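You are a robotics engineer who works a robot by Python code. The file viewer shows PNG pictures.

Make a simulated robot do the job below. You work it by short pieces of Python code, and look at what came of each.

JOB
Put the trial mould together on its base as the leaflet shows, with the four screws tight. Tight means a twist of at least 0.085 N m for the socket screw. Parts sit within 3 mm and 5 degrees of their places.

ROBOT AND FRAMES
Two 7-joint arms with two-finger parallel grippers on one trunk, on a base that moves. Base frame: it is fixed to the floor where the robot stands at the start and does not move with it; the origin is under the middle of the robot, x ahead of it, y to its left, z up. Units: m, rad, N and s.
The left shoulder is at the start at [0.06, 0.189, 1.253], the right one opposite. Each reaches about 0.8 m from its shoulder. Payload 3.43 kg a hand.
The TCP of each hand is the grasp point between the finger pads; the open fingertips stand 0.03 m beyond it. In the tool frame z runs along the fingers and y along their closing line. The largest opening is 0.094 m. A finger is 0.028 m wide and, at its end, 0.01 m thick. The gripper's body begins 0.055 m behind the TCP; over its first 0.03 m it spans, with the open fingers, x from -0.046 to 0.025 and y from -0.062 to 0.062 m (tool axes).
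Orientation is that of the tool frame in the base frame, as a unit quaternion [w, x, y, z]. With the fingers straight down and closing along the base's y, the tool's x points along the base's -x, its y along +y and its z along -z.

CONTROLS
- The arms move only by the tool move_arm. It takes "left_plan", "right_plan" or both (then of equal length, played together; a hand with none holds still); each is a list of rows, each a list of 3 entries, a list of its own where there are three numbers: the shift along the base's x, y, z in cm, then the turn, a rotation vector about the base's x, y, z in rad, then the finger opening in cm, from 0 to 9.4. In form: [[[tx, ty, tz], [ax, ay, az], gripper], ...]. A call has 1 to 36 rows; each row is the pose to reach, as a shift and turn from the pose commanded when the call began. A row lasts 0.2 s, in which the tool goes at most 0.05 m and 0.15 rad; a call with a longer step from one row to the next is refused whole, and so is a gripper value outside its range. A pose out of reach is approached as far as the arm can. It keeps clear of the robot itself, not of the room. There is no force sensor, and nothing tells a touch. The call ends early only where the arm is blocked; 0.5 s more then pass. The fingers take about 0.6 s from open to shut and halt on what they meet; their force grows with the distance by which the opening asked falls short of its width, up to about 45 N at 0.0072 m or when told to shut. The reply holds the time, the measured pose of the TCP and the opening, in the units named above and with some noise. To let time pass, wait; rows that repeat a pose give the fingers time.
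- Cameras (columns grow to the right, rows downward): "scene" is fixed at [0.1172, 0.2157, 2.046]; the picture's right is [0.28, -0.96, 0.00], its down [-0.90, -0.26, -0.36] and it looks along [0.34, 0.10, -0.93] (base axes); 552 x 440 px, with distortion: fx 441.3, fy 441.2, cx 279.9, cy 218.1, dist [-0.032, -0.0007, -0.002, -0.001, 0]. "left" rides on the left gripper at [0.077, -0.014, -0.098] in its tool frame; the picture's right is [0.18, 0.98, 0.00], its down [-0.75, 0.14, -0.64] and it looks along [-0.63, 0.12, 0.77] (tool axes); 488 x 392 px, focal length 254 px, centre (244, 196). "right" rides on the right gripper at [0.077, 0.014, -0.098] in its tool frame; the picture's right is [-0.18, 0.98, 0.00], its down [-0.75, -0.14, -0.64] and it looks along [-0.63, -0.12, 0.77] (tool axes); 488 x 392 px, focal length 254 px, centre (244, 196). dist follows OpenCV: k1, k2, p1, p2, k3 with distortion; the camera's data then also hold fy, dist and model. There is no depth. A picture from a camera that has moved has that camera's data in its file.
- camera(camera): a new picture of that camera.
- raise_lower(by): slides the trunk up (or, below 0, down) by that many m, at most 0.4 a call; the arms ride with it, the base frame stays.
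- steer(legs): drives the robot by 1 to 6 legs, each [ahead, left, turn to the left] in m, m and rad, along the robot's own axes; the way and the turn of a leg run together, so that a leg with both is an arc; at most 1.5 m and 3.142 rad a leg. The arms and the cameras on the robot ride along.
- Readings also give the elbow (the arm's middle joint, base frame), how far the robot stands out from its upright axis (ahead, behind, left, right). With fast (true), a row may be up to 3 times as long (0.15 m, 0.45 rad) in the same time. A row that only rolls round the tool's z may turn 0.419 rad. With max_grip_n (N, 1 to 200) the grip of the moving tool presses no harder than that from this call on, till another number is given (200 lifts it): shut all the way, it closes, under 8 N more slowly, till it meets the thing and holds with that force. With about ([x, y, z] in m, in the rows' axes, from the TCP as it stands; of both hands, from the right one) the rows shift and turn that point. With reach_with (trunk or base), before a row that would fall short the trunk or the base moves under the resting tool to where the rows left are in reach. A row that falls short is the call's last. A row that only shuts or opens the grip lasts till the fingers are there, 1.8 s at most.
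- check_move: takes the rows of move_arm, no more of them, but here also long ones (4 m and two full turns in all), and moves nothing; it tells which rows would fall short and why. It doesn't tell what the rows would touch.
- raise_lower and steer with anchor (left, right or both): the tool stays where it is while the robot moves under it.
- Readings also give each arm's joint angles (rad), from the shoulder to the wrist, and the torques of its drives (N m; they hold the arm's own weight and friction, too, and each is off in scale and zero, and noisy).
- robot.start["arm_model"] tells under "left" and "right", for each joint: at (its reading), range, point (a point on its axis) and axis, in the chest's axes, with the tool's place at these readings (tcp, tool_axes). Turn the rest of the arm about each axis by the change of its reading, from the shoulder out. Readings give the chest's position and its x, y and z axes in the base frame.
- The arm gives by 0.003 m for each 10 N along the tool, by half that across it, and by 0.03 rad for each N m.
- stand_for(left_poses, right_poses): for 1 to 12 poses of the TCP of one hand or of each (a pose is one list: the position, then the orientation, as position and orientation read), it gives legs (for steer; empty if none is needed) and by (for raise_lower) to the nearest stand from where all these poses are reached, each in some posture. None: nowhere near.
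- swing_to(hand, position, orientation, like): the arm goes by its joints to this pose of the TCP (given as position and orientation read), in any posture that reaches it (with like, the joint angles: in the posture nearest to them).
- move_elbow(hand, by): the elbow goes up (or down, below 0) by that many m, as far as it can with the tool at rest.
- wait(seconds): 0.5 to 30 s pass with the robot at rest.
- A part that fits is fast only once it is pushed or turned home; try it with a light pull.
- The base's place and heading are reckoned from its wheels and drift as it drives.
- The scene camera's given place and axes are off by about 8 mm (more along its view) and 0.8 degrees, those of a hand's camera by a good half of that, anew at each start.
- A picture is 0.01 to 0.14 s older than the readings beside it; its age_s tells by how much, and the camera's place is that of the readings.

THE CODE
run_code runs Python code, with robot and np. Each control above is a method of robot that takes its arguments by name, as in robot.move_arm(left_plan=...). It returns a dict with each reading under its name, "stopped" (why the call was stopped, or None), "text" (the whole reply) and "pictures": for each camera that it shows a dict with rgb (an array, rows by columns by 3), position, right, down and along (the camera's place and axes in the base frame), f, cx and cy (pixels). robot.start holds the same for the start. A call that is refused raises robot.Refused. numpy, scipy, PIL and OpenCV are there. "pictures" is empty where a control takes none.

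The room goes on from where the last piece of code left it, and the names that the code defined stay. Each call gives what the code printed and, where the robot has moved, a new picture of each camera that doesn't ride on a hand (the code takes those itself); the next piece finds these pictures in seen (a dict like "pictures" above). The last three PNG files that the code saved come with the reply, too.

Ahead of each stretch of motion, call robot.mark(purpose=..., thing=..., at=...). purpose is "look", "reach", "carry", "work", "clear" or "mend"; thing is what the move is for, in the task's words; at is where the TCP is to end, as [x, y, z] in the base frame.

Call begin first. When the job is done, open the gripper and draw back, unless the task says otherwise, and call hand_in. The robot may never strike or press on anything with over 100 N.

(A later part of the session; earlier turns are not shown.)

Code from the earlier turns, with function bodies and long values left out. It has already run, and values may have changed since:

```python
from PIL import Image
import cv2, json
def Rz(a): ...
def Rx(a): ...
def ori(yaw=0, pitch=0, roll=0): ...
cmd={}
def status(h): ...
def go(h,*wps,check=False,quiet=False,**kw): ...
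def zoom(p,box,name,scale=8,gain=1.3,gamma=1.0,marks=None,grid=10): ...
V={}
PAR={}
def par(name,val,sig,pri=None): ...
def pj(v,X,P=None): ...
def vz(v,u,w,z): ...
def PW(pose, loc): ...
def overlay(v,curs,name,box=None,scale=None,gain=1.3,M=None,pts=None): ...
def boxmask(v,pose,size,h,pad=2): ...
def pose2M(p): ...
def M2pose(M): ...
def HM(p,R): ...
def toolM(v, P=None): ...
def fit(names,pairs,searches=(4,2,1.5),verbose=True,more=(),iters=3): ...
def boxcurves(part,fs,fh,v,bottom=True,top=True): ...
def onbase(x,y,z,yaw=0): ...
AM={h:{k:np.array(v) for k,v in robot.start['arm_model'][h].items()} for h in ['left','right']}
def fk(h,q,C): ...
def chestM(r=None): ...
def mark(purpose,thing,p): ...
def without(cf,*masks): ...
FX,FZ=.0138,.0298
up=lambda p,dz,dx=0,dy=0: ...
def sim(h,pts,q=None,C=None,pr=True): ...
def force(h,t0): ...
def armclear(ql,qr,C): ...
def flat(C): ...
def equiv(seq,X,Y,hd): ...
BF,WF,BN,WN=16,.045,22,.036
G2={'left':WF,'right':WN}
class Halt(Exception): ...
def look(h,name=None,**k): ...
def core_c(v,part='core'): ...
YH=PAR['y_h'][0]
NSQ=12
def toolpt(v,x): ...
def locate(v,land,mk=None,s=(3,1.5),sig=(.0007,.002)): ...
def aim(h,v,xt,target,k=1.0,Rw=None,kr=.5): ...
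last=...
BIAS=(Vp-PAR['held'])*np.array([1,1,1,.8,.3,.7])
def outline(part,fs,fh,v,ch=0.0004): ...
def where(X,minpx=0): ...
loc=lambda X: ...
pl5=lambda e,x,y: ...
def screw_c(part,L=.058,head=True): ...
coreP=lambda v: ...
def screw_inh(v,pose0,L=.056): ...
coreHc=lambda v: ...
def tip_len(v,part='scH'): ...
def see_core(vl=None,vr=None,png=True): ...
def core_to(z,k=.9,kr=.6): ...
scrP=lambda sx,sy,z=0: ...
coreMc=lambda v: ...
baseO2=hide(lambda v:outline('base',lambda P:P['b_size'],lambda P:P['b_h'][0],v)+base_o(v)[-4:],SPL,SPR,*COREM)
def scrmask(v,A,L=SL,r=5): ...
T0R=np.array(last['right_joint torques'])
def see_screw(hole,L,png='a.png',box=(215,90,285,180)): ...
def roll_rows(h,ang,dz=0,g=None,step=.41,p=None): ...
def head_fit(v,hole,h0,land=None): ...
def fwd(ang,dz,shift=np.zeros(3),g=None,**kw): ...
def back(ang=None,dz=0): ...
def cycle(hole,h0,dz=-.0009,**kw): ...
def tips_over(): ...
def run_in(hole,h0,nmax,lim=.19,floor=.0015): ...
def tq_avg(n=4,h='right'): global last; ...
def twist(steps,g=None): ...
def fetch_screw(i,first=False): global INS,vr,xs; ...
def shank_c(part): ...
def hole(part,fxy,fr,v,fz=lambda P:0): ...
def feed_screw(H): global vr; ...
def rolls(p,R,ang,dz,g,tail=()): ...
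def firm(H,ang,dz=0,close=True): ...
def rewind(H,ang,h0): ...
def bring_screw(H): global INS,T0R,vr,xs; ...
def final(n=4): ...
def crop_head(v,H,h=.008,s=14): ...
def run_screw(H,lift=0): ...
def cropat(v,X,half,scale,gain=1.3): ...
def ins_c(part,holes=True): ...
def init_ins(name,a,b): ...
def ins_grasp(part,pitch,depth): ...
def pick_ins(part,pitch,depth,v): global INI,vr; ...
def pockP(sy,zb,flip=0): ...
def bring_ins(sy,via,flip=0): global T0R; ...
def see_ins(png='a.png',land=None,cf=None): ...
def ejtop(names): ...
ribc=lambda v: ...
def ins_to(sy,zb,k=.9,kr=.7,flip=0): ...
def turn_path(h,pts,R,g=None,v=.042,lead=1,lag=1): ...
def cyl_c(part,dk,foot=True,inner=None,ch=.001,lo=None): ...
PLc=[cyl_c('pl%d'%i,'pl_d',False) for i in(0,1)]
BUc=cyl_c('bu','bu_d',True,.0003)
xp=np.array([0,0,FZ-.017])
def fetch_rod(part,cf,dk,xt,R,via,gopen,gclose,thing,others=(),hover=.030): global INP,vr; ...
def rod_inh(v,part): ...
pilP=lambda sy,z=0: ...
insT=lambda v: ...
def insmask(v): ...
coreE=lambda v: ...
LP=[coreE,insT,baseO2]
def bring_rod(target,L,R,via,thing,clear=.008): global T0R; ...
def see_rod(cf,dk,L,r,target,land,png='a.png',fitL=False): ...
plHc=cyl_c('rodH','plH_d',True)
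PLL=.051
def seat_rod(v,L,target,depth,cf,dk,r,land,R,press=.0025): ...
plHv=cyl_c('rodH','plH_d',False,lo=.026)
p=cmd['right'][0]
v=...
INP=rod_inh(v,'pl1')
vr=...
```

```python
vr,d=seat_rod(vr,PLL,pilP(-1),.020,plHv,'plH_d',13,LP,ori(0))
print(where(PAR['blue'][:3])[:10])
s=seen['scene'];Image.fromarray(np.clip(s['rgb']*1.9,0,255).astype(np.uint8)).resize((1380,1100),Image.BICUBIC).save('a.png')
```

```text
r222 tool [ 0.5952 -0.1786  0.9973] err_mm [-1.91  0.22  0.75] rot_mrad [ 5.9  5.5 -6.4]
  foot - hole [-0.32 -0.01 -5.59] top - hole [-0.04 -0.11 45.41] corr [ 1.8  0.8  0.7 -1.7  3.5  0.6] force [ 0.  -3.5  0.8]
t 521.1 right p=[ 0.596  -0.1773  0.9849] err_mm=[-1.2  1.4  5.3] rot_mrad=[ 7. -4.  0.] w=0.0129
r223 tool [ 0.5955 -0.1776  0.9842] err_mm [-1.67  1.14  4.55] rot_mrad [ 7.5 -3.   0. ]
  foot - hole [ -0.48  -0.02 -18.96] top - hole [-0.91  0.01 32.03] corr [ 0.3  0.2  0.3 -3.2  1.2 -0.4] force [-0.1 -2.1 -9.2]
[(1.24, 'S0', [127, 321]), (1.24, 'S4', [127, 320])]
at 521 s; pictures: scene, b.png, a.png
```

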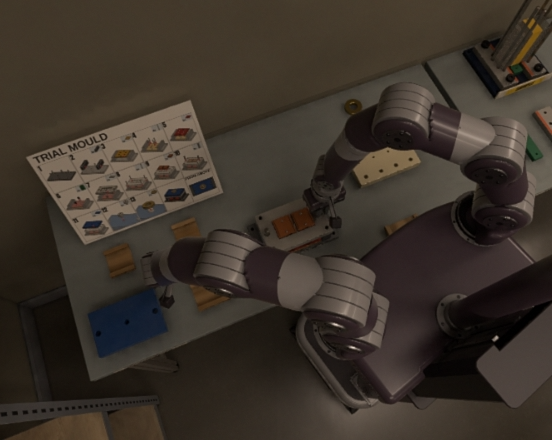

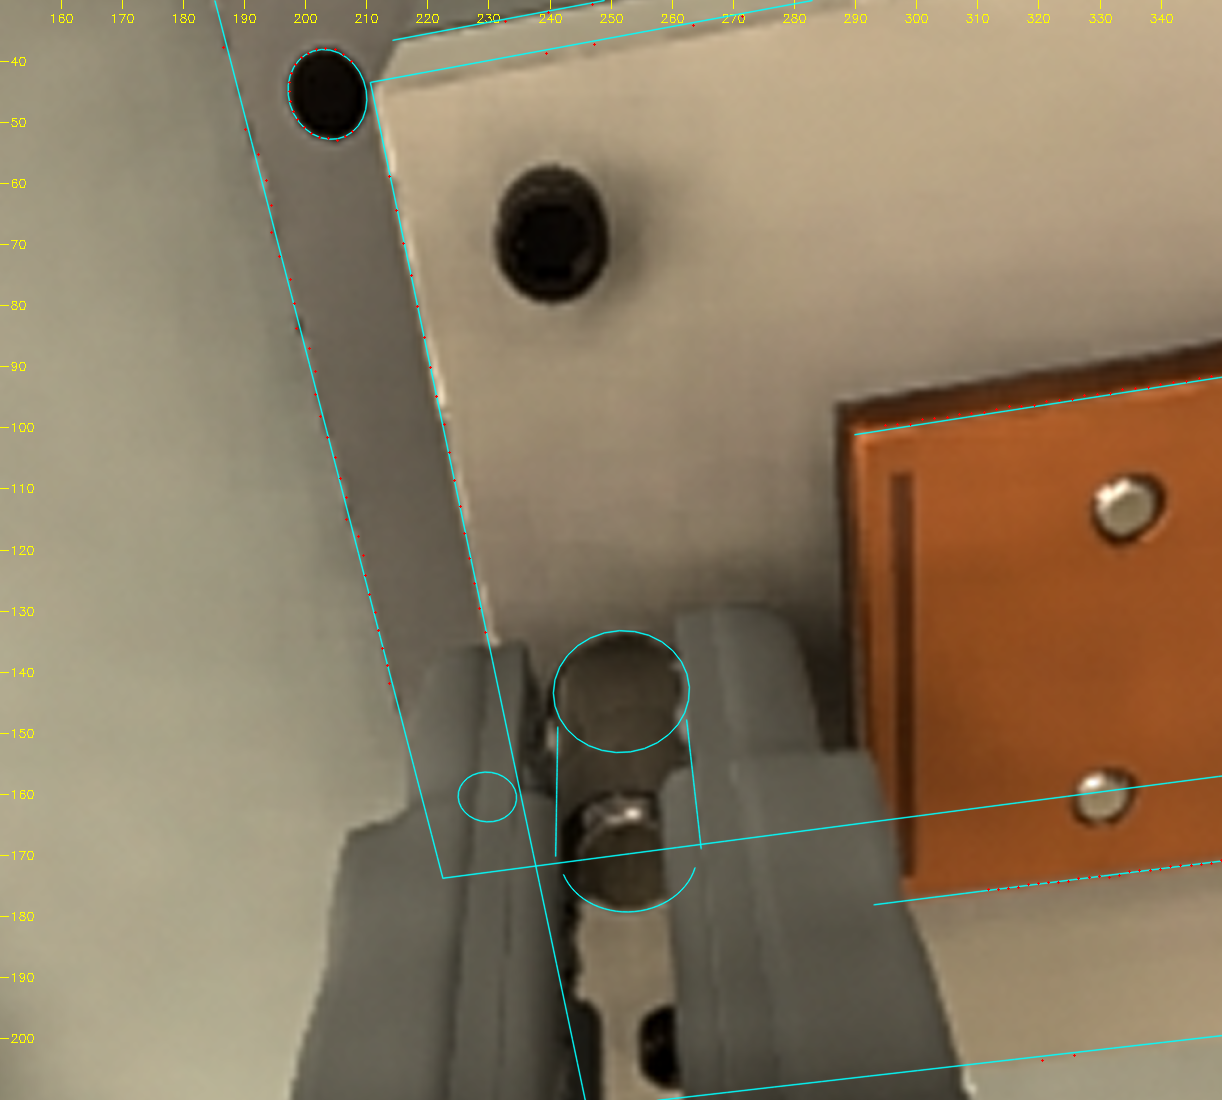

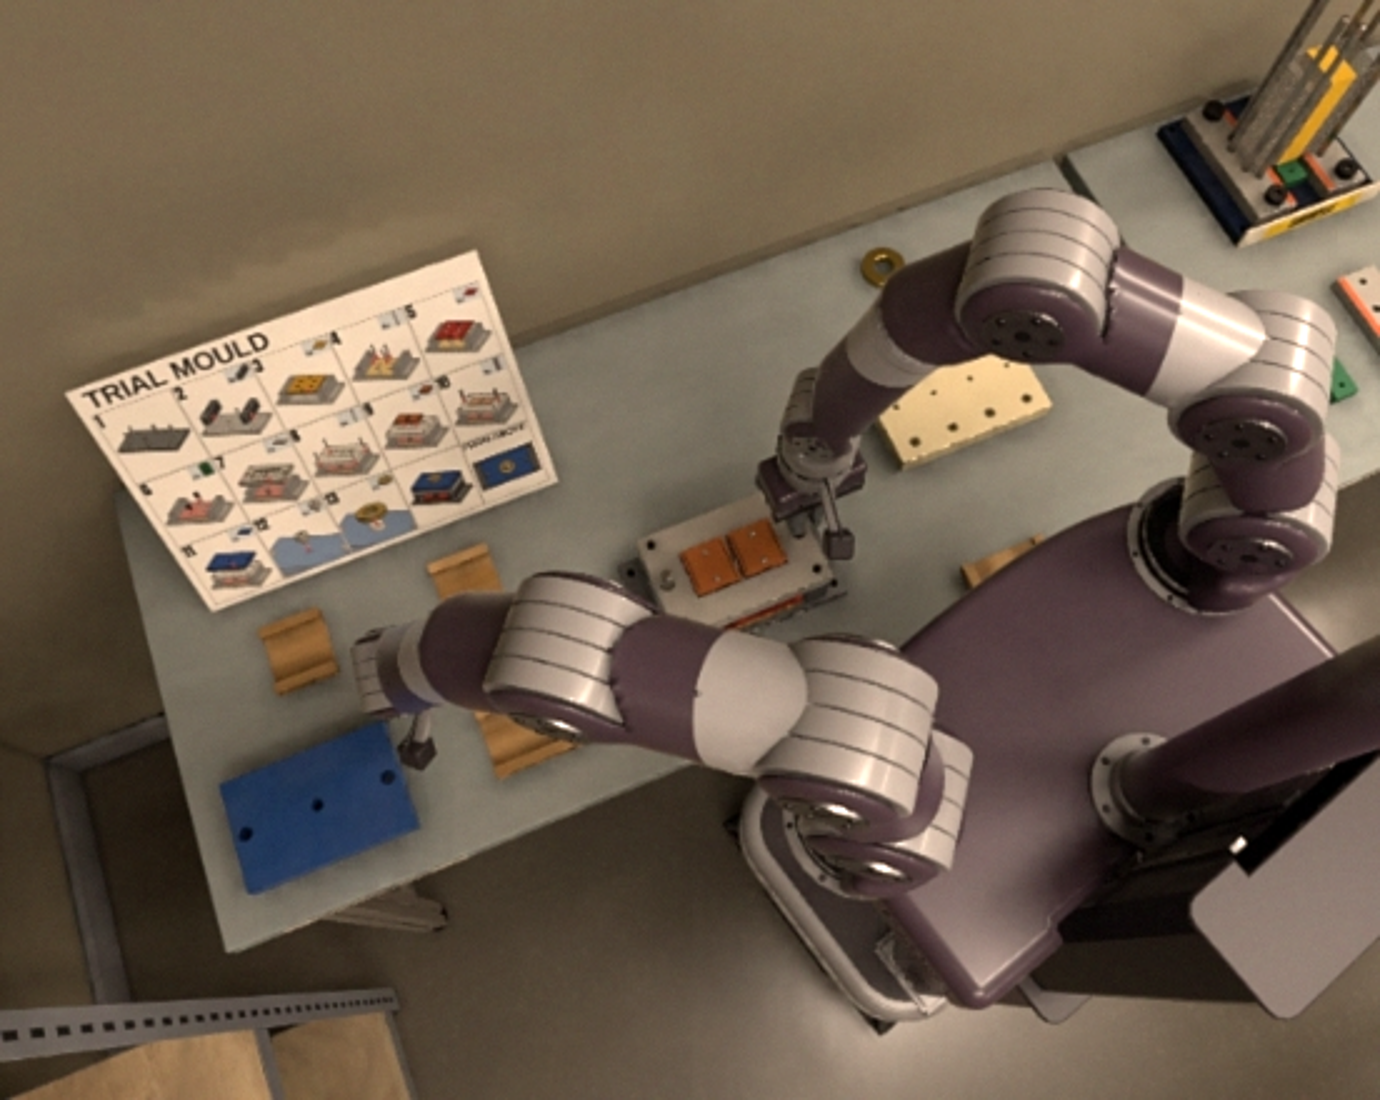

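```python
import inspect
import re,os
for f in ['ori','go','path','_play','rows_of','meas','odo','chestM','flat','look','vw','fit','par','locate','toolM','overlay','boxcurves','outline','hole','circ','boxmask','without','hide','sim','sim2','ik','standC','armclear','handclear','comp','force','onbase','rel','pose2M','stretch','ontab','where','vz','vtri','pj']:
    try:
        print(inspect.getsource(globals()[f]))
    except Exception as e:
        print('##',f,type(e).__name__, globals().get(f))
print(os.listdir('.'))
```

```text
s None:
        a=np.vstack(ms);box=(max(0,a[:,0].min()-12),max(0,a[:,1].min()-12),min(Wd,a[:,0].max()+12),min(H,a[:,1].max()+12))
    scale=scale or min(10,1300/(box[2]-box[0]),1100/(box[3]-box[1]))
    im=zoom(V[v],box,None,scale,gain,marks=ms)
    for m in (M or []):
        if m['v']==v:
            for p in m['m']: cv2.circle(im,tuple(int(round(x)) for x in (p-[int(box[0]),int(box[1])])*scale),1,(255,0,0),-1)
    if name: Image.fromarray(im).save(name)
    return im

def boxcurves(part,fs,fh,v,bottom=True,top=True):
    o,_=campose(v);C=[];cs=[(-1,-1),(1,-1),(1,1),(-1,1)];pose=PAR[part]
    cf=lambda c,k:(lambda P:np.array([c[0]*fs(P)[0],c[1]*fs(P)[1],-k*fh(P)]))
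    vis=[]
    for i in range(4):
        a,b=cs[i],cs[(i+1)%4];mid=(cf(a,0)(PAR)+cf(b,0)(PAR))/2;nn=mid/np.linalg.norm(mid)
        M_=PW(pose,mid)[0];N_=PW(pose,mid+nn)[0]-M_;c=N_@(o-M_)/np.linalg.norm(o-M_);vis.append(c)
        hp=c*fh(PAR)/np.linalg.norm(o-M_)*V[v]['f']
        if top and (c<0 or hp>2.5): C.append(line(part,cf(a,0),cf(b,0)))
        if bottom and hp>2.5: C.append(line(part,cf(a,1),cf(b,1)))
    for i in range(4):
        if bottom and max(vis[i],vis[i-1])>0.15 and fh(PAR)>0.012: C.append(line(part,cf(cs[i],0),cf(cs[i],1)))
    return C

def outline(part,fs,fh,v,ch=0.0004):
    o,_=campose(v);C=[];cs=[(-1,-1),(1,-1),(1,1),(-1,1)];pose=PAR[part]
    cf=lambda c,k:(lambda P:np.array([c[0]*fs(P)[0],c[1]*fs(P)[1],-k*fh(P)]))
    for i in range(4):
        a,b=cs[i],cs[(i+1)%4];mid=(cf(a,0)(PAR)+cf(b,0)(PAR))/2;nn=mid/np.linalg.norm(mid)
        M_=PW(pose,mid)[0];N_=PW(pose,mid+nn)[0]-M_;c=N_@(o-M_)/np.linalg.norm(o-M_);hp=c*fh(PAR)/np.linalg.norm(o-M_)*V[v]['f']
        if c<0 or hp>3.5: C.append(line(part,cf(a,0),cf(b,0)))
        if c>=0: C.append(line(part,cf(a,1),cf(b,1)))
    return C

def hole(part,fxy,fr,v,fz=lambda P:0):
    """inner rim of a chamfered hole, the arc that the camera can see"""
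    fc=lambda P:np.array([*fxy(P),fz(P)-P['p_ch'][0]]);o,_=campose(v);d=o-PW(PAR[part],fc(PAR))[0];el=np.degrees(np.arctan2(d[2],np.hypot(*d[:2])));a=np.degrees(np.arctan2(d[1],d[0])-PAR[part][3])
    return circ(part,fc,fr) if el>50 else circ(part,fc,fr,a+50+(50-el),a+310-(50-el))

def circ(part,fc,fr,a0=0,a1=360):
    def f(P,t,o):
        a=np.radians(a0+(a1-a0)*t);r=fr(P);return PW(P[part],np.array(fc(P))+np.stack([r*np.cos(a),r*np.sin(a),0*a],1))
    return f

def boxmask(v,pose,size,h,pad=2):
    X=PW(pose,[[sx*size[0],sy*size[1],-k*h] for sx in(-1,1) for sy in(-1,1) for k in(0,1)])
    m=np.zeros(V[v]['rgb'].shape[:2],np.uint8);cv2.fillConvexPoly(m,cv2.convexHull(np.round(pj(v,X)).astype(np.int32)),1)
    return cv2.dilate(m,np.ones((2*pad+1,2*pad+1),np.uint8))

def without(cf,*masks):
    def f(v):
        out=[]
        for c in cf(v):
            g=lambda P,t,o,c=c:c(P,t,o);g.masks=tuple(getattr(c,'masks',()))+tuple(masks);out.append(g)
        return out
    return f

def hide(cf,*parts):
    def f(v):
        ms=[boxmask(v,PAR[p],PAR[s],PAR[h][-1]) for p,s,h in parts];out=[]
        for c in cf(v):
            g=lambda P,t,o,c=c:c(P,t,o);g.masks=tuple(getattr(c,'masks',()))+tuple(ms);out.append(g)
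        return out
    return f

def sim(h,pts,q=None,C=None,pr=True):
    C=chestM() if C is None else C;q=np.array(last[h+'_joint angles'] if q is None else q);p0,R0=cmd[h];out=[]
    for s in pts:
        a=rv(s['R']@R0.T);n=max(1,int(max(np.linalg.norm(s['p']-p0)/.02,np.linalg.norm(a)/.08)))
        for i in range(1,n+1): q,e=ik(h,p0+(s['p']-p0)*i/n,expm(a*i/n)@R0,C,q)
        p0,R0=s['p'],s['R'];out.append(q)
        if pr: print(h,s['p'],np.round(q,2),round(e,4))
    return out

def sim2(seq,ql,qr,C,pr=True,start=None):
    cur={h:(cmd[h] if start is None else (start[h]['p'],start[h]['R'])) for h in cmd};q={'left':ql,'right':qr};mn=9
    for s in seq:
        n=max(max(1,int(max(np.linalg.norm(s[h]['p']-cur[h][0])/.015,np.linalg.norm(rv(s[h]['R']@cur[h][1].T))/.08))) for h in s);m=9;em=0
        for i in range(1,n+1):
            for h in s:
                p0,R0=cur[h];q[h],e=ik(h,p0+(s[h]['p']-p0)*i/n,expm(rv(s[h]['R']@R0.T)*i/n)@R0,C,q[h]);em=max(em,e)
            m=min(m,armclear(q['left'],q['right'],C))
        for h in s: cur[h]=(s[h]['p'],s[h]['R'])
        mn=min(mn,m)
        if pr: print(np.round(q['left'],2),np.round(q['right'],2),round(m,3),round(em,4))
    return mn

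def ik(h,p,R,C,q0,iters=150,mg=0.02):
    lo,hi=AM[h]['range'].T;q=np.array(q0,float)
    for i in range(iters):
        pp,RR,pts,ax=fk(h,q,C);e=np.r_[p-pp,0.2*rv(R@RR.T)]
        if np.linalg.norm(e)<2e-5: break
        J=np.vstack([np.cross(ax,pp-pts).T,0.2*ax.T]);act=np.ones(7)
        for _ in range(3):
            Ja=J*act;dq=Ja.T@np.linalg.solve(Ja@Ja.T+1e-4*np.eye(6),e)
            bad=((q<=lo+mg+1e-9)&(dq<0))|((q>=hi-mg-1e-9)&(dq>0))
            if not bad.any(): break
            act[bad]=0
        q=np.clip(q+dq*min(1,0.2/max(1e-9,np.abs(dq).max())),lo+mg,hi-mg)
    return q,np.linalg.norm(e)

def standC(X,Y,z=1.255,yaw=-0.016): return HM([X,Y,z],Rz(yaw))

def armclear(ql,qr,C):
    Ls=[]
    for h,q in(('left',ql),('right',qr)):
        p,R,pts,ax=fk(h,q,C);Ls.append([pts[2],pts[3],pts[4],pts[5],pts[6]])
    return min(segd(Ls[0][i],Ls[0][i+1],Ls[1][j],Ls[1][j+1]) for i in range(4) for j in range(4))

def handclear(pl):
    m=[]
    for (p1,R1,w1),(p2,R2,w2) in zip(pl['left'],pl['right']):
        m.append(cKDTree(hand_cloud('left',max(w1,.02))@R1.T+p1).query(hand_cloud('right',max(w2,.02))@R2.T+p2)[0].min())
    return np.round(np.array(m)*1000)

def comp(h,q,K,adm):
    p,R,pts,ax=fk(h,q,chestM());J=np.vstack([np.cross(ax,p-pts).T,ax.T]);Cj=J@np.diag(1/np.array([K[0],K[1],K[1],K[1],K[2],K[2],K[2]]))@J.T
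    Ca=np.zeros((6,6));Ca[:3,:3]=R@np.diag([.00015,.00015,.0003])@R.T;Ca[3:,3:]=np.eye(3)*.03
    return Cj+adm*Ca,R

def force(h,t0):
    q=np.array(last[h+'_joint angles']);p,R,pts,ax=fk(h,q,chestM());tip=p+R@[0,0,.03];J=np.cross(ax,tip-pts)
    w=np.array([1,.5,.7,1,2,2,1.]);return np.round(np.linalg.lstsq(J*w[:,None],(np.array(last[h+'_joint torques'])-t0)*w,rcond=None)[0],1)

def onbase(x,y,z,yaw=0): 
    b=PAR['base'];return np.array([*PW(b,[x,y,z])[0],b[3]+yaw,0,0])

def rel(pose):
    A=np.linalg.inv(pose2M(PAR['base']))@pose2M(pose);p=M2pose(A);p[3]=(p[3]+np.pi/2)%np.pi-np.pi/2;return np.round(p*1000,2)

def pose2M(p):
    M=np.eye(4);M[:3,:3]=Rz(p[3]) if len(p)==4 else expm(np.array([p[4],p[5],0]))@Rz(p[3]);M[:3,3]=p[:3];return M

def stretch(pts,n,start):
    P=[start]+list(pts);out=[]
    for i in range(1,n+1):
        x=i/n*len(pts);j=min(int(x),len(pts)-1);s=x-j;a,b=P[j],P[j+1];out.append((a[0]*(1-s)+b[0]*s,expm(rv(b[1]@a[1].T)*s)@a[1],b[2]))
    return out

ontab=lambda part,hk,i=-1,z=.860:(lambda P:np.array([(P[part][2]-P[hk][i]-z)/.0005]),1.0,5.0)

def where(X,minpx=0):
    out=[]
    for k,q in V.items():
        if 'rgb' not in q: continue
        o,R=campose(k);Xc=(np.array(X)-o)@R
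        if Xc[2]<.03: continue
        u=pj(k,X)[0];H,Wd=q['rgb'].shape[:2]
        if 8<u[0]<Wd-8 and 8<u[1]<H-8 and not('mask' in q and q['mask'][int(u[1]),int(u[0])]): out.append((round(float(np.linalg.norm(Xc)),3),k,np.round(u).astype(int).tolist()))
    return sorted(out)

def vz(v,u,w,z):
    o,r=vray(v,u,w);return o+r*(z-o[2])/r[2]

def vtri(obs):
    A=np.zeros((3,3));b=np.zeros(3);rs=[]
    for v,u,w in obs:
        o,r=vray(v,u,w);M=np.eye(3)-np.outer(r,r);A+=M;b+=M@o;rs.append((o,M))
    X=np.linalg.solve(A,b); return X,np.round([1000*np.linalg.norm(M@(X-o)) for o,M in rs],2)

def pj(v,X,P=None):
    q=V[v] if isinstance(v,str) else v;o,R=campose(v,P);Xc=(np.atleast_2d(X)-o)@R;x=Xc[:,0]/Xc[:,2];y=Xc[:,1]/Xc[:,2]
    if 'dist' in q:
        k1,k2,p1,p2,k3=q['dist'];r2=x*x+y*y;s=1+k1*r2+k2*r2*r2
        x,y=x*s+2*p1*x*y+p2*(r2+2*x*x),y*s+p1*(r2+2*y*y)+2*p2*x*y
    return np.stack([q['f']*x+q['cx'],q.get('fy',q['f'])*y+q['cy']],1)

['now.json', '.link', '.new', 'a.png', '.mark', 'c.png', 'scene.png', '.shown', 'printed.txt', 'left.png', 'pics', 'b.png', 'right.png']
at 521 s; pictures: none, as the robot has not moved
```

```python
print(len(V),list(V.keys())[:20],list(V.keys())[-20:])
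print({k:np.round(v,4).tolist() for k,v in PAR.items() if not k.startswith('vw_') and not k.startswith('st')})
print(BF,BN,WF,WN,G2,NSQ,YH,BIAS)
print(where([0.5355,0.3998,0.8984])[:20])
print(status('left'));print(status('right'));print(chestM())
Image.fromarray(cv2.resize(V['S0']['rgb'],None,fx=2,fy=2,interpolation=cv2.INTER_CUBIC)).save('a.png')
s=robot.camera(camera='scene');Image.fromarray(cv2.resize(s['pictures']['scene']['rgb'],None,fx=2,fy=2,interpolation=cv2.INTER_CUBIC)).save('b.png')
```

```text
224 ['S0', 'L0', 'L1', 'R1', 'Lc', 'La', 'Lb', 'toolleft', 'toolright', 'r_sp2a', 'r_sp2b', 'r_sp2c', 'r_sp2d', 'r_sp2e', 'r_sp2f', 'r_sp2g', 'r_sp2h', 'r_sp2i', 'r_c1', 'r_sp1a'] ['r204', 'r205', 'r_i2', 'r207', 'r208', 'r209', 'r210', 'r211', 'r212', 'r213', 'r214', 'r215', 'r216', 'r217', 'r218', 'r219', 'r220', 'r221', 'r222', 'r223']
{'he_left': [0.001, -0.0019, -0.0021, 0.0045, -0.0004, 0.0108], 'he_right': [-0.0051, 0.004, -0.006, 0.0016, 0.0013, -0.0077], 'he_scene': [0.0045, -0.0021, -0.0123, 0.0049, -0.0099, -0.0054], 'base': [0.5986, -0.1009, 0.8759, -0.0169], 'yel': [0.7131, 0.177, 0.8848, -0.0172], 'red': [0.7165, 0.3771, 0.8827, -0.0159], 'core': [0.5325, 0.1604, 0.8974, -0.0183], 'blue': [0.5355, 0.3998, 0.8984, -0.0088], 'b_size': [0.0644, 0.1144], 'b_bolt': [0.05, 0.104], 'scr': [0.047, 0.0769], 'dow': [0.024, 0.0769, 0.0531], 'gui': [0.043, 0.0427], 'y_size': [0.0579, 0.0599], 'ej': [0.016, 0.0275], 'c_size': [0.0597, 0.0897], 'pil': [0.0769], 'fin': [0.0134, 0.0478, 0.0297], 'rail': [0.0241, 0.0216, 0.0392, -0.0642], 's_size': [0.0596, 0.0126, 0.0436], 's_r': [0.0042, 0.0036], 'sp2': [0.5958, -0.4048, 0.9026, 1.6309], 'b_h': [0.0161], 'b_r': [0.0047, 0.003], 'pin_r': [0.0039, 0.0048], 'y_h': [0.0086], 'r_h': [0.0066], 'c_h': [0.0209], 'bl_h': [0.02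], 'y_r': [0.0052, 0.0057], 'r_r': [0.0053, 0.0031], 'c_r': [0.0035, 0.0073], 'sp2f': [0.5968, -0.1774, 0.9837, -0.0166, -0.004, -0.0046], 'sp2a': [0.5366, -0.4474, 0.9029, 1.5493], 's_ch': [0.0004], 'held': [0.5987, -0.1013, 0.8932, -0.0212, 0.0043, 0.0072], 'spR': [0.5971, -0.178, 0.9197, -0.0177], 'sp1': [0.7969, -0.1784, 0.9048, -1.3064], 'spL': [0.6, -0.024, 0.9195, -0.0166], 'p_ch': [0.0005], 'yel2': [0.7126, 0.1774, 0.8849, -0.0167], 'yelM': [0.5986, -0.1011, 0.8845, -0.0153], 'e_dim': [0.0029, 0.0443, 0.0055], 'ej0': [0.6617, -0.517, 0.9333, 0.0, -0.0014, 0.0044], 'ej1': [0.6626, -0.4669, 0.933, 0.0, -0.003, 0.0064], 'ej2': [0.6634, -0.4172, 0.9302, -0.0, -0.0036, -0.0013], 'ej3': [0.6648, -0.3674, 0.9314, -0.0, 0.0019, 0.011], 'rack': [0.713, -0.4431, 0.885, -0.0172], 'rk_size': [0.0699, 0.0998, 0.0251], 'rk_row': [-0.05, 0.0498, 0.006], 'm_dim': [0.0029, 0.05], 'pFL': [0.6153, -0.0735, 0.9475, -0.0, 0.0061, -0.0028], 'pFR': [0.6142, -0.1286, 0.9478, 0.0, -0.0018, 0.0099], 'pNL': [0.5831, -0.0733, 0.9477, -0.0, 0.003, 0.0013], 'pNR': [0.582, -0.1283, 0.9478, 0.0, 0.0018, 0.0095], 'redM': [0.5987, -0.1013, 0.8932, -0.0212], 'g_dim': [0.0095, 0.0059, 0.0232], 'g1': [0.8002, -0.051, 0.8823, -0.0, 0.0046, -0.0172], 'g2': [0.9283, -0.587, 0.884, 0.0, -0.0005, -0.0104], 'gh': [0.5558, -0.0996, 0.9172, -0.0019, -0.005, -0.0059], 'pk': [0.0262, 0.003, 0.0514, 0.009, 0.0032, 0.0011], 'sc_dim': [0.0046, 0.0064, 0.0027], 'sc0': [0.7144, -0.3679, 0.9444, -0.0, -0.0011, 0.0005], 'sc1': [0.7134, -0.418, 0.9444, 0.0, -0.0023, 0.0016], 'sc2': [0.7125, -0.468, 0.9447, 0.0, -0.0004, 0.0003], 'sc3': [0.7114, -0.5177, 0.9455, -0.0, -0.0041, 0.0003], 'coreH': [0.5985, -0.1009, 0.9404, -0.0162, -0.001, 0.0011], 'scH': [0.6444, -0.1783, 0.9485, 0.0, -0.0, -0.0], 'sc_L': [0.0751], 'coreM':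 [0.5986, -0.1009, 0.9404, -0.0169], 'i_size': [0.0268, 0.0245, 0.0149], 'i_r': [0.0031], 'in1': [0.9079, -0.3204, 0.8748, -1.2381], 'in2': [0.7689, -0.639, 0.8757, -2.3218], 'sM0': [0.5503, -0.1769, 0.9468, 0.0, 0.0, 0.0], 'sM1': [0.6469, -0.0248, 0.9468, 0.0, 0.0, 0.0], 'sM2': [0.5529, -0.0232, 0.9468, 0.0, 0.0, 0.0], 'sM3': [0.6443, -0.1785, 0.9468, 0.0, 0.0, 0.0], 'inH': [0.5981, -0.128, 0.9469, 3.1267, -0.0024, -0.0031], 'inL': [0.5991, -0.0734, 0.9474, -0.0169], 'inR': [0.5981, -0.1283, 0.9474, -0.0169], 'pl_d': [0.0065, 0.027, 0.0], 'bu_d': [0.0127, 0.0155, 0.0036], 'ri_d': [0.0282, 0.0118, 0.013], 'pl0': [0.7642, -0.3685, 0.9184, 0.0, -0.0046, 0.0118], 'pl1': [0.7629, -0.419, 0.9186, 0.0, 0.0003, 0.0006], 'bu': [0.762, -0.4988, 0.9006, 0.0], 'ri': [0.908, -0.4528, 0.8712, 0.0], 'rodH': [0.5964, -0.1777, 0.9724, 0.0096, -0.0005, -0.0085], 'plH_d': [0.0067, 0.051, 0.0]}
16 22 0.045 0.036 {'left': 0.045, 'right': 0.036} 12 0.008556699267869262 [ 0.0014  0.0002 -0.003   0.0029 -0.     -0.0131]
[(1.24, 'S0', [127, 321]), (1.24, 'S4', [126, 320])]
left p=[0.5705 0.156  1.0243] err_mm=[ 0.5  1.  -0.7] rot_mrad=[-6. -3.  2.] w=0.0146
right p=[ 0.596  -0.1773  0.9849] err_mm=[-1.2  1.4  5.3] rot_mrad=[ 7. -4.  0.] w=0.0129
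[[ 0.9742 -0.2259 -0.0007  0.2692]
 [ 0.2259  0.9742  0.0022 -0.2641]
 [ 0.0002 -0.0022  1.      1.2796]
 [ 0.      0.      0.      1.    ]]
Traceback (most recent call last):
  File "code200", line 6, in <module>
    Image.fromarray(cv2.resize(V['S0']['rgb'],None,fx=2,fy=2,interpolation=cv2.INTER_CUBIC)).save('a.png')
    ~~~~~~~~~~~~~~~^^^^^^^^^^^^^^^^^^^^^^^^^^^^^^^^^^^^^^^^^^^^^^^^^^^^^^^^^^^^^^^^^^^^^^^^^
TypeError: Cannot handle this data type: (1, 1, 3), <f8
at 521 s; pictures: none, as the robot has not moved
```

```python
def sv(rgb,name,k=2,g=1.0):
    a=np.asarray(rgb,float)
    if a.max()<=1.5: a=a*255
    a=255*(np.clip(a,0,255)/255)**(1/g)
    Image.fromarray(cv2.resize(a.astype(np.uint8),None,fx=k,fy=k,interpolation=cv2.INTER_CUBIC)).save(name)
sv(V['S0']['rgb'],'a.png',2.2,1.3)
s=robot.camera(camera='scene');sv(s['pictures']['scene']['rgb'],'b.png',2.2,1.3)
print(os.listdir('pics')[:10],len(os.listdir('pics')))
print([k for k in V if k[0] in 'SL'])
```

```text
['147_right.json', '813_left.json', '136_right.png', '1172_right.json', '753_left.json', '1113_right.json', '459_right.png', '1183_right.png', '001_scene.png', '1395_right.png'] 2240
['S0', 'L0', 'L1', 'Lc', 'La', 'Lb', 'S4']
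at 521 s; pictures: a.png, b.png
```

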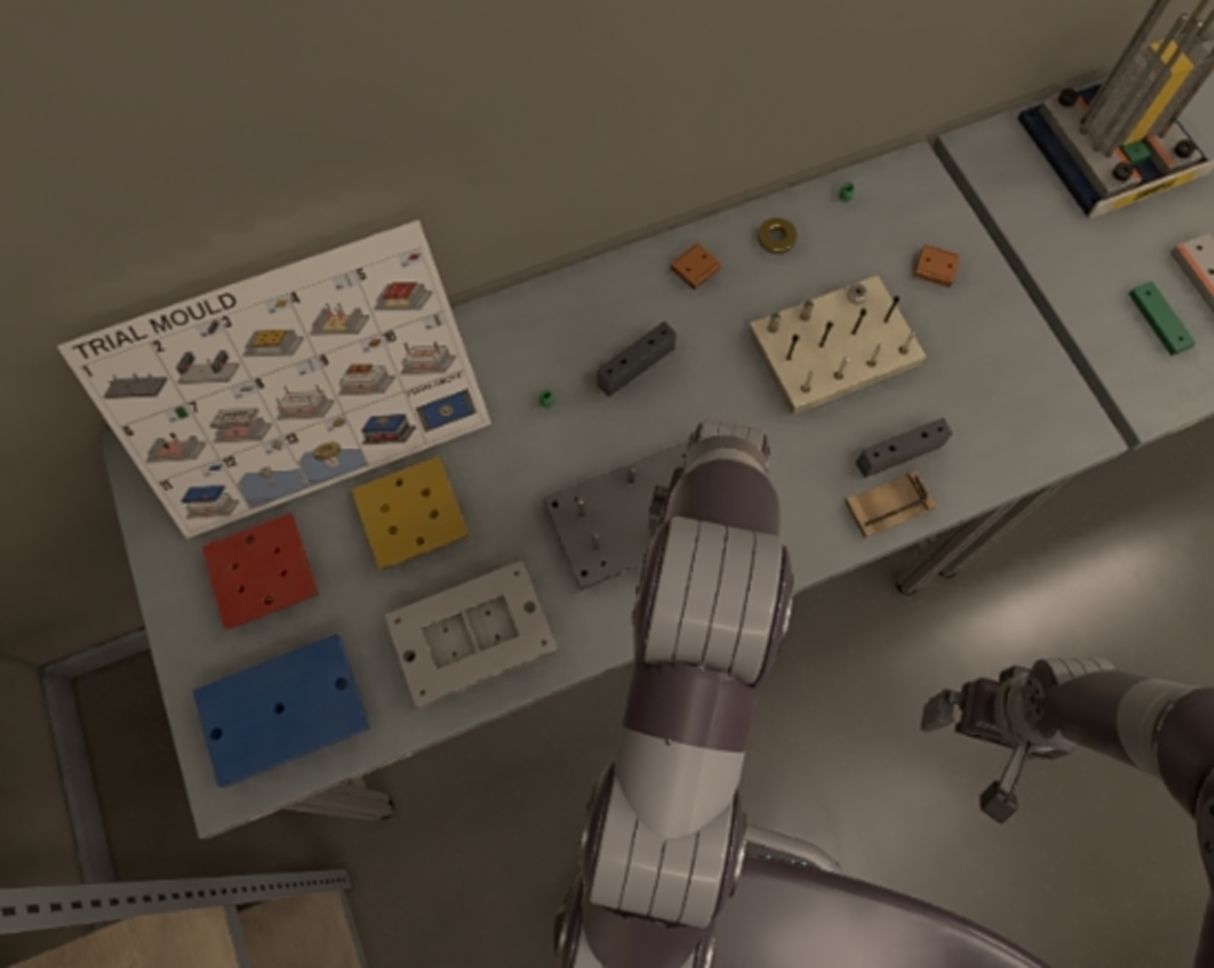

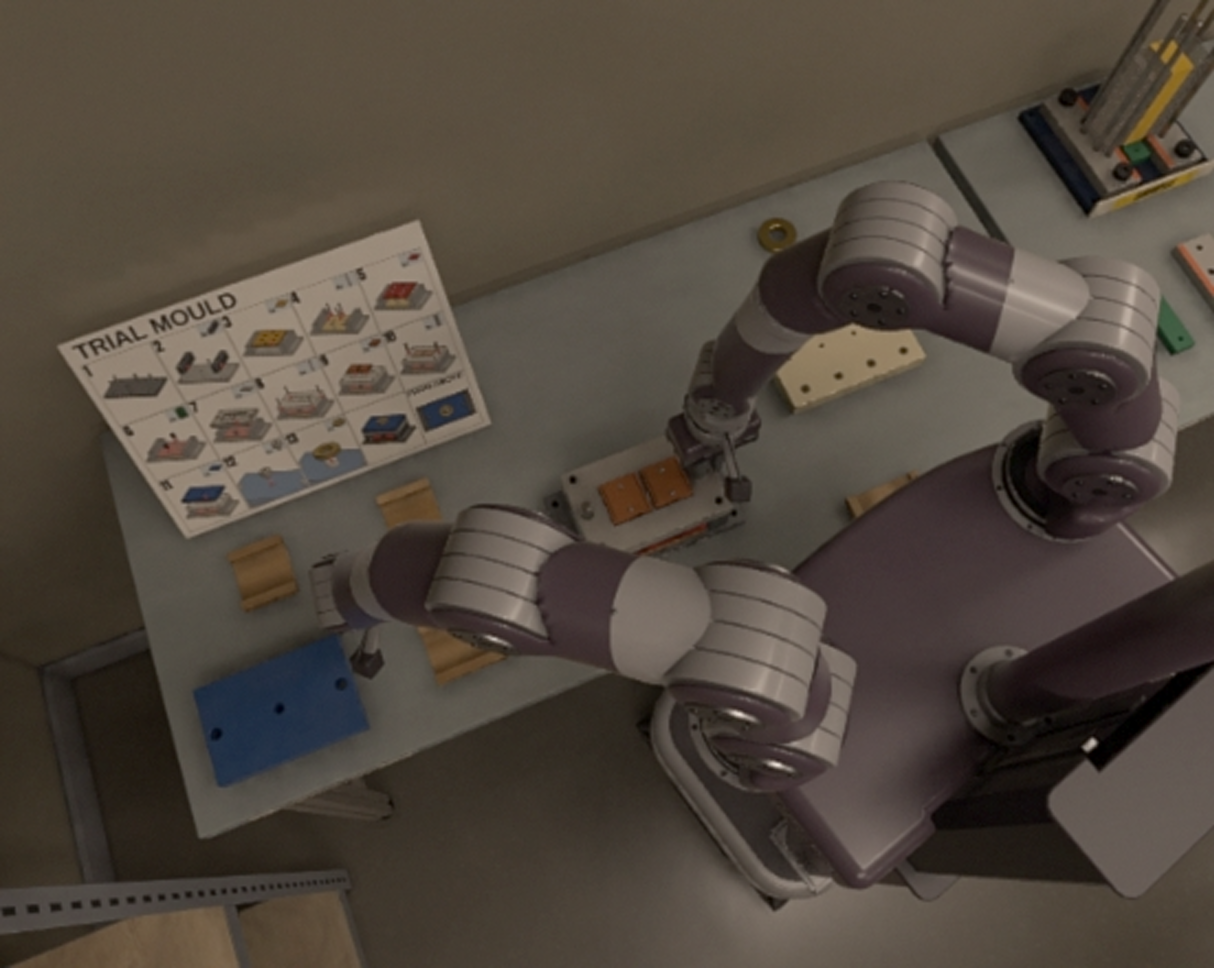

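```python
k=2.2
for nm,(u,w) in {'shelf foot':(348,880),'shelf low far':(365,965),'leg foot':(388,808),'wall corner floor':(78,678),'left wall floor':(115,880),'rightleg':(905,585)}.items():
    print(nm,[np.round(vz('S0',u/k,w/k,z),3) for z in (0,0.1)])
# vertical upright: find z for other points assuming same XY
P0=vz('S0',348/k,880/k,0)
for z in (0,.3,.6,.9,1.2,1.5): print(z,np.round(pj('S0',[P0[0],P0[1],z])*k))
for nm,(u,w) in {'table FL':(200,838),'table BL':(105,445)}.items(): print(nm,vz('S0',u/k,w/k,.86))
print({k_:v for k_,v in last.items() if k_ not in('pictures','text')})
zoom(V['S0'],(0,330,230,440),'a.png',6,1.8)
zoom(V['S0'],(20,90,240,260),'b.png',6,1.2)
```

```text
shelf foot [array([0.39, 0.61, 0.  ]), array([0.382, 0.585, 0.1  ])]
shelf low far [array([0.231, 0.627, 0.   ]), array([0.231, 0.601, 0.1  ])]
leg foot [array([0.489, 0.493, 0.   ]), array([0.476, 0.473, 0.1  ])]
wall corner floor [array([0.998, 1.022, 0.   ]), array([0.961, 0.977, 0.1  ])]
left wall floor [array([0.57 , 1.041, 0.   ]), array([0.553, 0.995, 0.1  ])]
rightleg [array([ 0.484, -0.694,  0.   ]), array([ 0.471, -0.656,  0.1  ])]
0 [[348. 880.]]
0.3 [[301. 885.]]
0.6 [[235. 891.]]
0.9 [[135. 900.]]
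1.2 [[-34. 915.]]
1.5 [[-374.  941.]]
table FL [0.433  0.5397 0.86  ]
table BL [0.975  0.5312 0.86  ]
{'stopped': None, 'time_s': 521.1, 'left_position': [0.3525, 0.4813, 1.0245], 'left_orientation': [0.207, 0.18, 0.961, -0.039], 'left_gripper_width': 0.0146, 'left_joint angles': [0.651, 0.312, 1.082, 1.196, 0.572, 0.792, -2.377], 'left_joint torques': [-0.04, -10.63, -9.19, -3.3, 0.2, 0.47, 0.14], 'left_elbow': [0.2711, 0.3375, 1.4281], 'right_position': [0.5805, 0.2369, 0.9849], 'right_orientation': [0.003, -0.333, 0.943, 0.004], 'right_gripper_width': 0.0129, 'right_joint angles': [-0.62, 0.536, 0.651, 1.712, -0.007, 0.232, 0.85], 'right_joint torques': [0.84, -7.18, -4.68, -1.39, -0.13, 0.53, 0.11], 'right_elbow': [0.5783, 0.136, 1.4455], "right joints allow a turn about the tool's z of": [2.094, -3.84], 'trunk travel left (down, up)': [-0.852, 0.138], 'robot x, y, heading': [0.3793, -0.0335, 0.904], 'stands out': [0.436, 0.252, 0.48, 0.278], 'chest position': [0.3797, -0.0349, 1.2798], 'chest axes': [[0.6199, 0.7847, -0.0005], [-0.7847, 0.6199, -0.0015], [-0.0009, 0.0014, 1.0]]}
at 521 s; pictures: a.png, b.png
```

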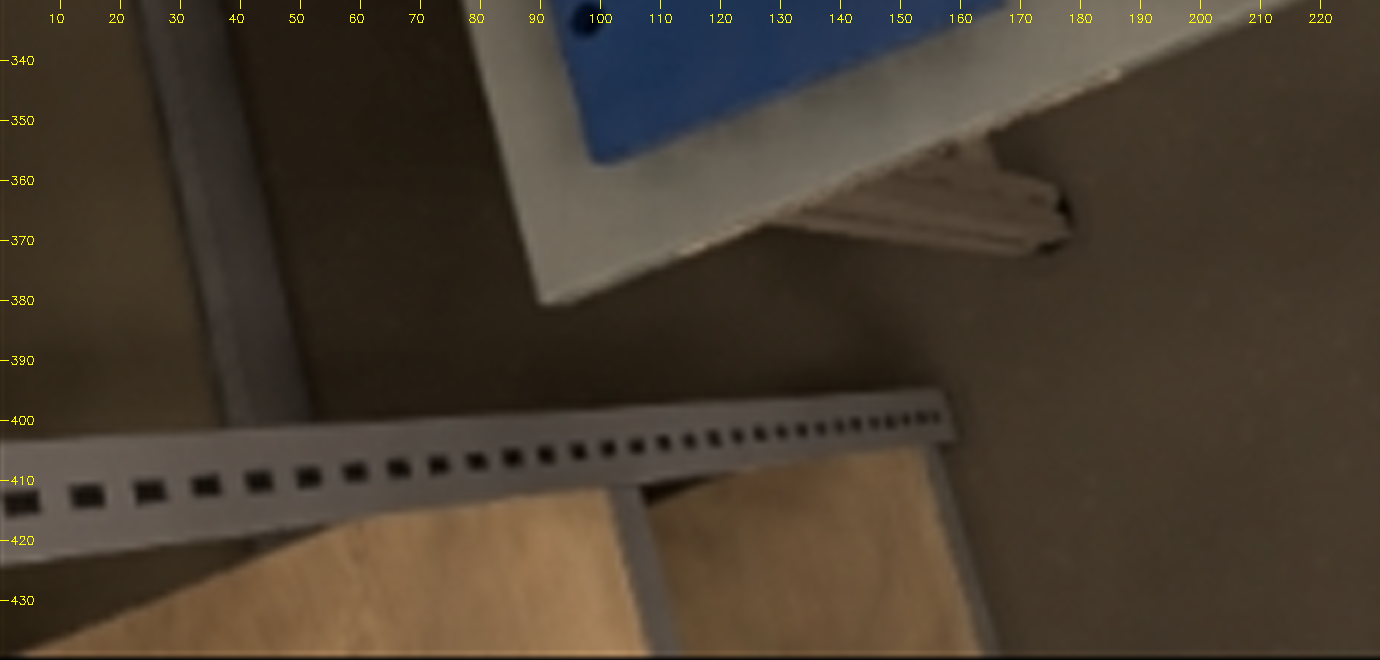

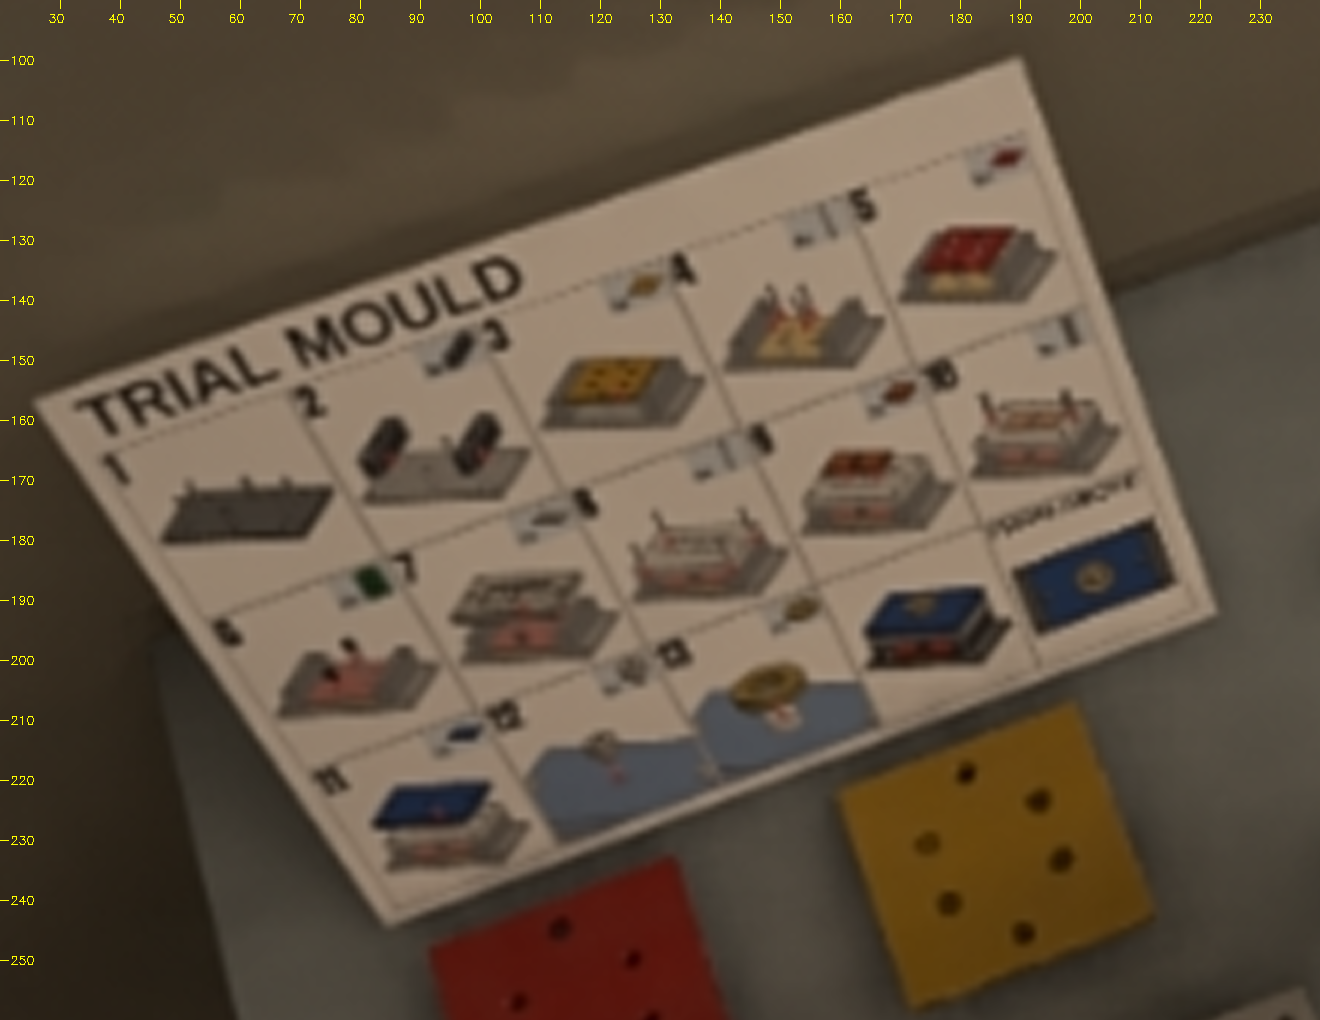

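```python
C0=flat(chestM())
for nm,(u,w) in {'FL':(648,722),'Lmid':(712,822),'RL':(795,897),'FLb':(668,688)}.items():
    print(nm,[np.round((np.linalg.inv(C0)@np.r_[vz('S0',u/2.2,w/2.2,z),1])[:2],3) for z in (0.1,0.2,0.3)])
par('bl_size',[.0597,.0897],.001);BB=24;WB=.066
def padY(pose,h,gap=0,below=.002,dx=0,beta=None,w=None):
    s=1 if h=='left' else -1;b=np.radians(beta or BB);w=w or WB;th=PAR['bl_h'][-1];R=Rx(-s*b)@ori(0)
    p=np.array([dx,s*(PAR['bl_size'][1]+gap),-th])-R@np.array([0,s*w/2,FZ-below/np.cos(b)]);N=pose2M(pose)@HM(p,R);return dict(p=N[:3,3],R=N[:3,:3])
def ppY(po,gap=0,below=.002):
    g=gap if isinstance(gap,dict) else {'left':gap,'right':gap}
    return {h:padY(po,h,g[h],below) for h in('left','right')}
def armpts(h,q,C):
    p,R,pts,ax=fk(h,q,C);return pts
def shelfd(P):
    return min(np.hypot(max(0,p[0]-.41),max(0,.595-p[1])) for a,b in zip(P[:-1],P[1:]) for p in np.linspace(a,b,8))
bp=np.r_[PAR['blue'],0,0]
def trystand(X,Y,hd,pr=False):
    hv=ppY(up(bp,.125),.012);st=[ppY(up(bp,.03),.012),ppY(bp),ppY(up(bp,.115))]
    e=equiv([hv]+st,X,Y,hd);C=chestM();D=HM([X,Y,0],Rz(np.radians(hd)))@np.linalg.inv(flat(C));out={}
    for h in cmd:
        pre=[dict(p=cmd[h][0]+[0,0,.03],R=cmd[h][1])] if h=='right' else []
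        qs=sim(h,pre+[x[h] for x in e],pr=False)[len(pre):];out[h]=qs
    sd=min(shelfd(armpts('left',q,D@C)) for q in out['left']);ac=min(armclear(a,b,C) for a,b in zip(out['left'],out['right']))
    err=max(np.linalg.norm(fk(h,q,C)[0]-x[h]['p']) for h in cmd for q,x in zip(out[h],e))
    print((X,Y,hd),'shelf %.3f arms %.3f err %.4f'%(sd,ac,err),'elbowL',np.round(armpts('left',out['left'][2],D@C)[3],3),np.round(out['left'][2],2),np.round(out['right'][2],2))
    return out
print(AM['left']['range'].T,AM['right']['range'].T)
for c in [(.135,.3,5),(.17,.22,13),(.17,.2,22),(.19,.18,22),(.19,.15,30),(.2,.12,25),(.2,.17,13),(.2,.1,35)]: o=trystand(*c)
```

```text
FL [array([0.203, 0.17 ]), array([0.194, 0.179]), array([0.186, 0.189])]
Lmid [array([-0.02 ,  0.185]), array([-0.017,  0.193]), array([-0.014,  0.202])]
RL [array([-0.218,  0.143]), array([-0.205,  0.153]), array([-0.192,  0.164])]
FLb [array([0.233, 0.098]), array([0.223, 0.111]), array([0.213, 0.124])]
[[-2.2515 -0.3142 -0.4538  0.0349 -2.8623 -2.0071 -3.002 ]
 [ 2.2515  2.7053  1.6581  2.5656  2.8623  0.9599  3.002 ]] [[-2.2515 -0.3142 -0.4538  0.0349 -2.8623 -2.0071 -3.002 ]
 [ 2.2515  2.7053  1.6581  2.5656  2.8623  0.9599  3.002 ]]
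(0.135, 0.3, 5) shelf 0.053 arms 0.251 err 0.0000 elbowL [0.426 0.536 1.353] [ 0.08  0.67  1.    1.17  0.87  0.55 -0.99] [-0.29  0.54  1.24  1.04  1.2   0.42 -0.75]
(0.17, 0.22, 13) shelf 0.076 arms 0.251 err 0.0000 elbowL [0.424 0.511 1.349] [ 0.15  0.71  0.96  1.14  0.71  0.62 -1.02] [-0.41  0.41  1.46  0.92  1.32  0.34 -0.61]
(0.17, 0.2, 22) shelf 0.078 arms 0.251 err 0.0000 elbowL [0.403 0.5   1.336] [ 0.01  0.83  0.85  1.03  0.62  0.7  -0.93] [-0.31  0.3   1.62  0.87  1.35  0.33 -0.58]
(0.19, 0.18, 22) shelf 0.084 arms 0.251 err 0.0000 elbowL [0.413 0.494 1.34 ] [ 0.07  0.79  0.89  1.06  0.6   0.69 -0.99] [-0.4   0.29  1.63  0.86  1.4   0.3  -0.56]
(0.19, 0.15, 30) shelf 0.088 arms 0.251 err 0.0000 elbowL [0.397 0.478 1.326] [-0.03  0.95  0.69  1.    0.53  0.78 -0.94] [-0.34  0.28  1.63  0.89  1.53  0.27 -0.61]
(0.2, 0.12, 25) shelf 0.096 arms 0.251 err 0.0000 elbowL [0.409 0.471 1.33 ] [ 0.15  0.92  0.72  1.04  0.5   0.77 -1.01] [-0.5   0.41  1.52  0.8   1.32  0.25 -0.32]
(0.2, 0.17, 13) shelf 0.091 arms 0.251 err 0.0000 elbowL [0.435 0.495 1.351] [ 0.3   0.7   0.98  1.15  0.62  0.64 -1.1 ] [-0.58  0.44  1.45  0.87  1.33  0.29 -0.46]
(0.2, 0.1, 35) shelf 0.096 arms 0.251 err 0.0014 elbowL [0.403 0.465 1.325] [-0.02  1.4  -0.16  1.4   0.48  0.81 -0.99] [-0.37  0.32  1.63  0.8   1.4   0.23 -0.36]
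at 521 s; pictures: none, as the robot has not moved
```

```python
for c in [(.185,.13,22),(.185,.12,20),(.19,.11,18),(.185,.10,22)]: o=trystand(*c);print('   elbowR',np.round(armpts('right',o['right'][2],HM([c[0],c[1],chestM()[2,3]],Rz(np.radians(c[2]))))[3],3))
p=cmd['right'][0].copy()
mark('clear','guide pillar',p+[0,0,.04])
go('right',dict(p=p+[0,0,.004],g=.024,n=2),dict(p=p+[0,0,.015],n=1),dict(p=p+[0,0,.04],n=1))
v=look('right');zoom(V[v],(100,20,400,260),'a.png',4,1.4)
```

```text
(0.185, 0.13, 22) shelf 0.093 arms 0.251 err 0.0000 elbowL [0.405 0.473 1.329] [ 0.17  0.9   0.77  1.    0.51  0.77 -0.99] [-0.49  0.47  1.42  0.85  1.31  0.27 -0.37]
   elbowR [0.445 0.139 1.339]
(0.185, 0.12, 20) shelf 0.096 arms 0.251 err 0.0000 elbowL [0.409 0.471 1.331] [ 0.23  0.9   0.75  1.02  0.5   0.77 -1.01] [-0.54  0.54  1.32  0.87  1.28  0.27 -0.33]
   elbowR [0.445 0.136 1.338]
(0.19, 0.11, 18) shelf 0.099 arms 0.251 err 0.0000 elbowL [0.414 0.468 1.332] [ 0.3   0.89  0.77  1.04  0.49  0.77 -1.03] [-0.6   0.6   1.24  0.88  1.25  0.26 -0.28]
   elbowR [0.446 0.133 1.336]
(0.185, 0.1, 22) shelf 0.098 arms 0.251 err 0.0000 elbowL [0.412 0.467 1.331] [ 0.23  1.05  0.47  1.16  0.49  0.78 -1.03] [-0.54  0.58  1.26  0.87  1.26  0.26 -0.27]
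   elbowR [0.448 0.131 1.336]
t 522.5 right p=[ 0.596  -0.1787  1.0213] err_mm=[-1.2  0.   1.7] rot_mrad=[-1.  4.  2.] w=0.0238
r224 tool [ 0.5957 -0.1775  1.0209] err_mm [-1.52  1.22  1.27] rot_mrad [-2.5  3.3  2.2]
at 522 s; pictures: scene, a.png
```

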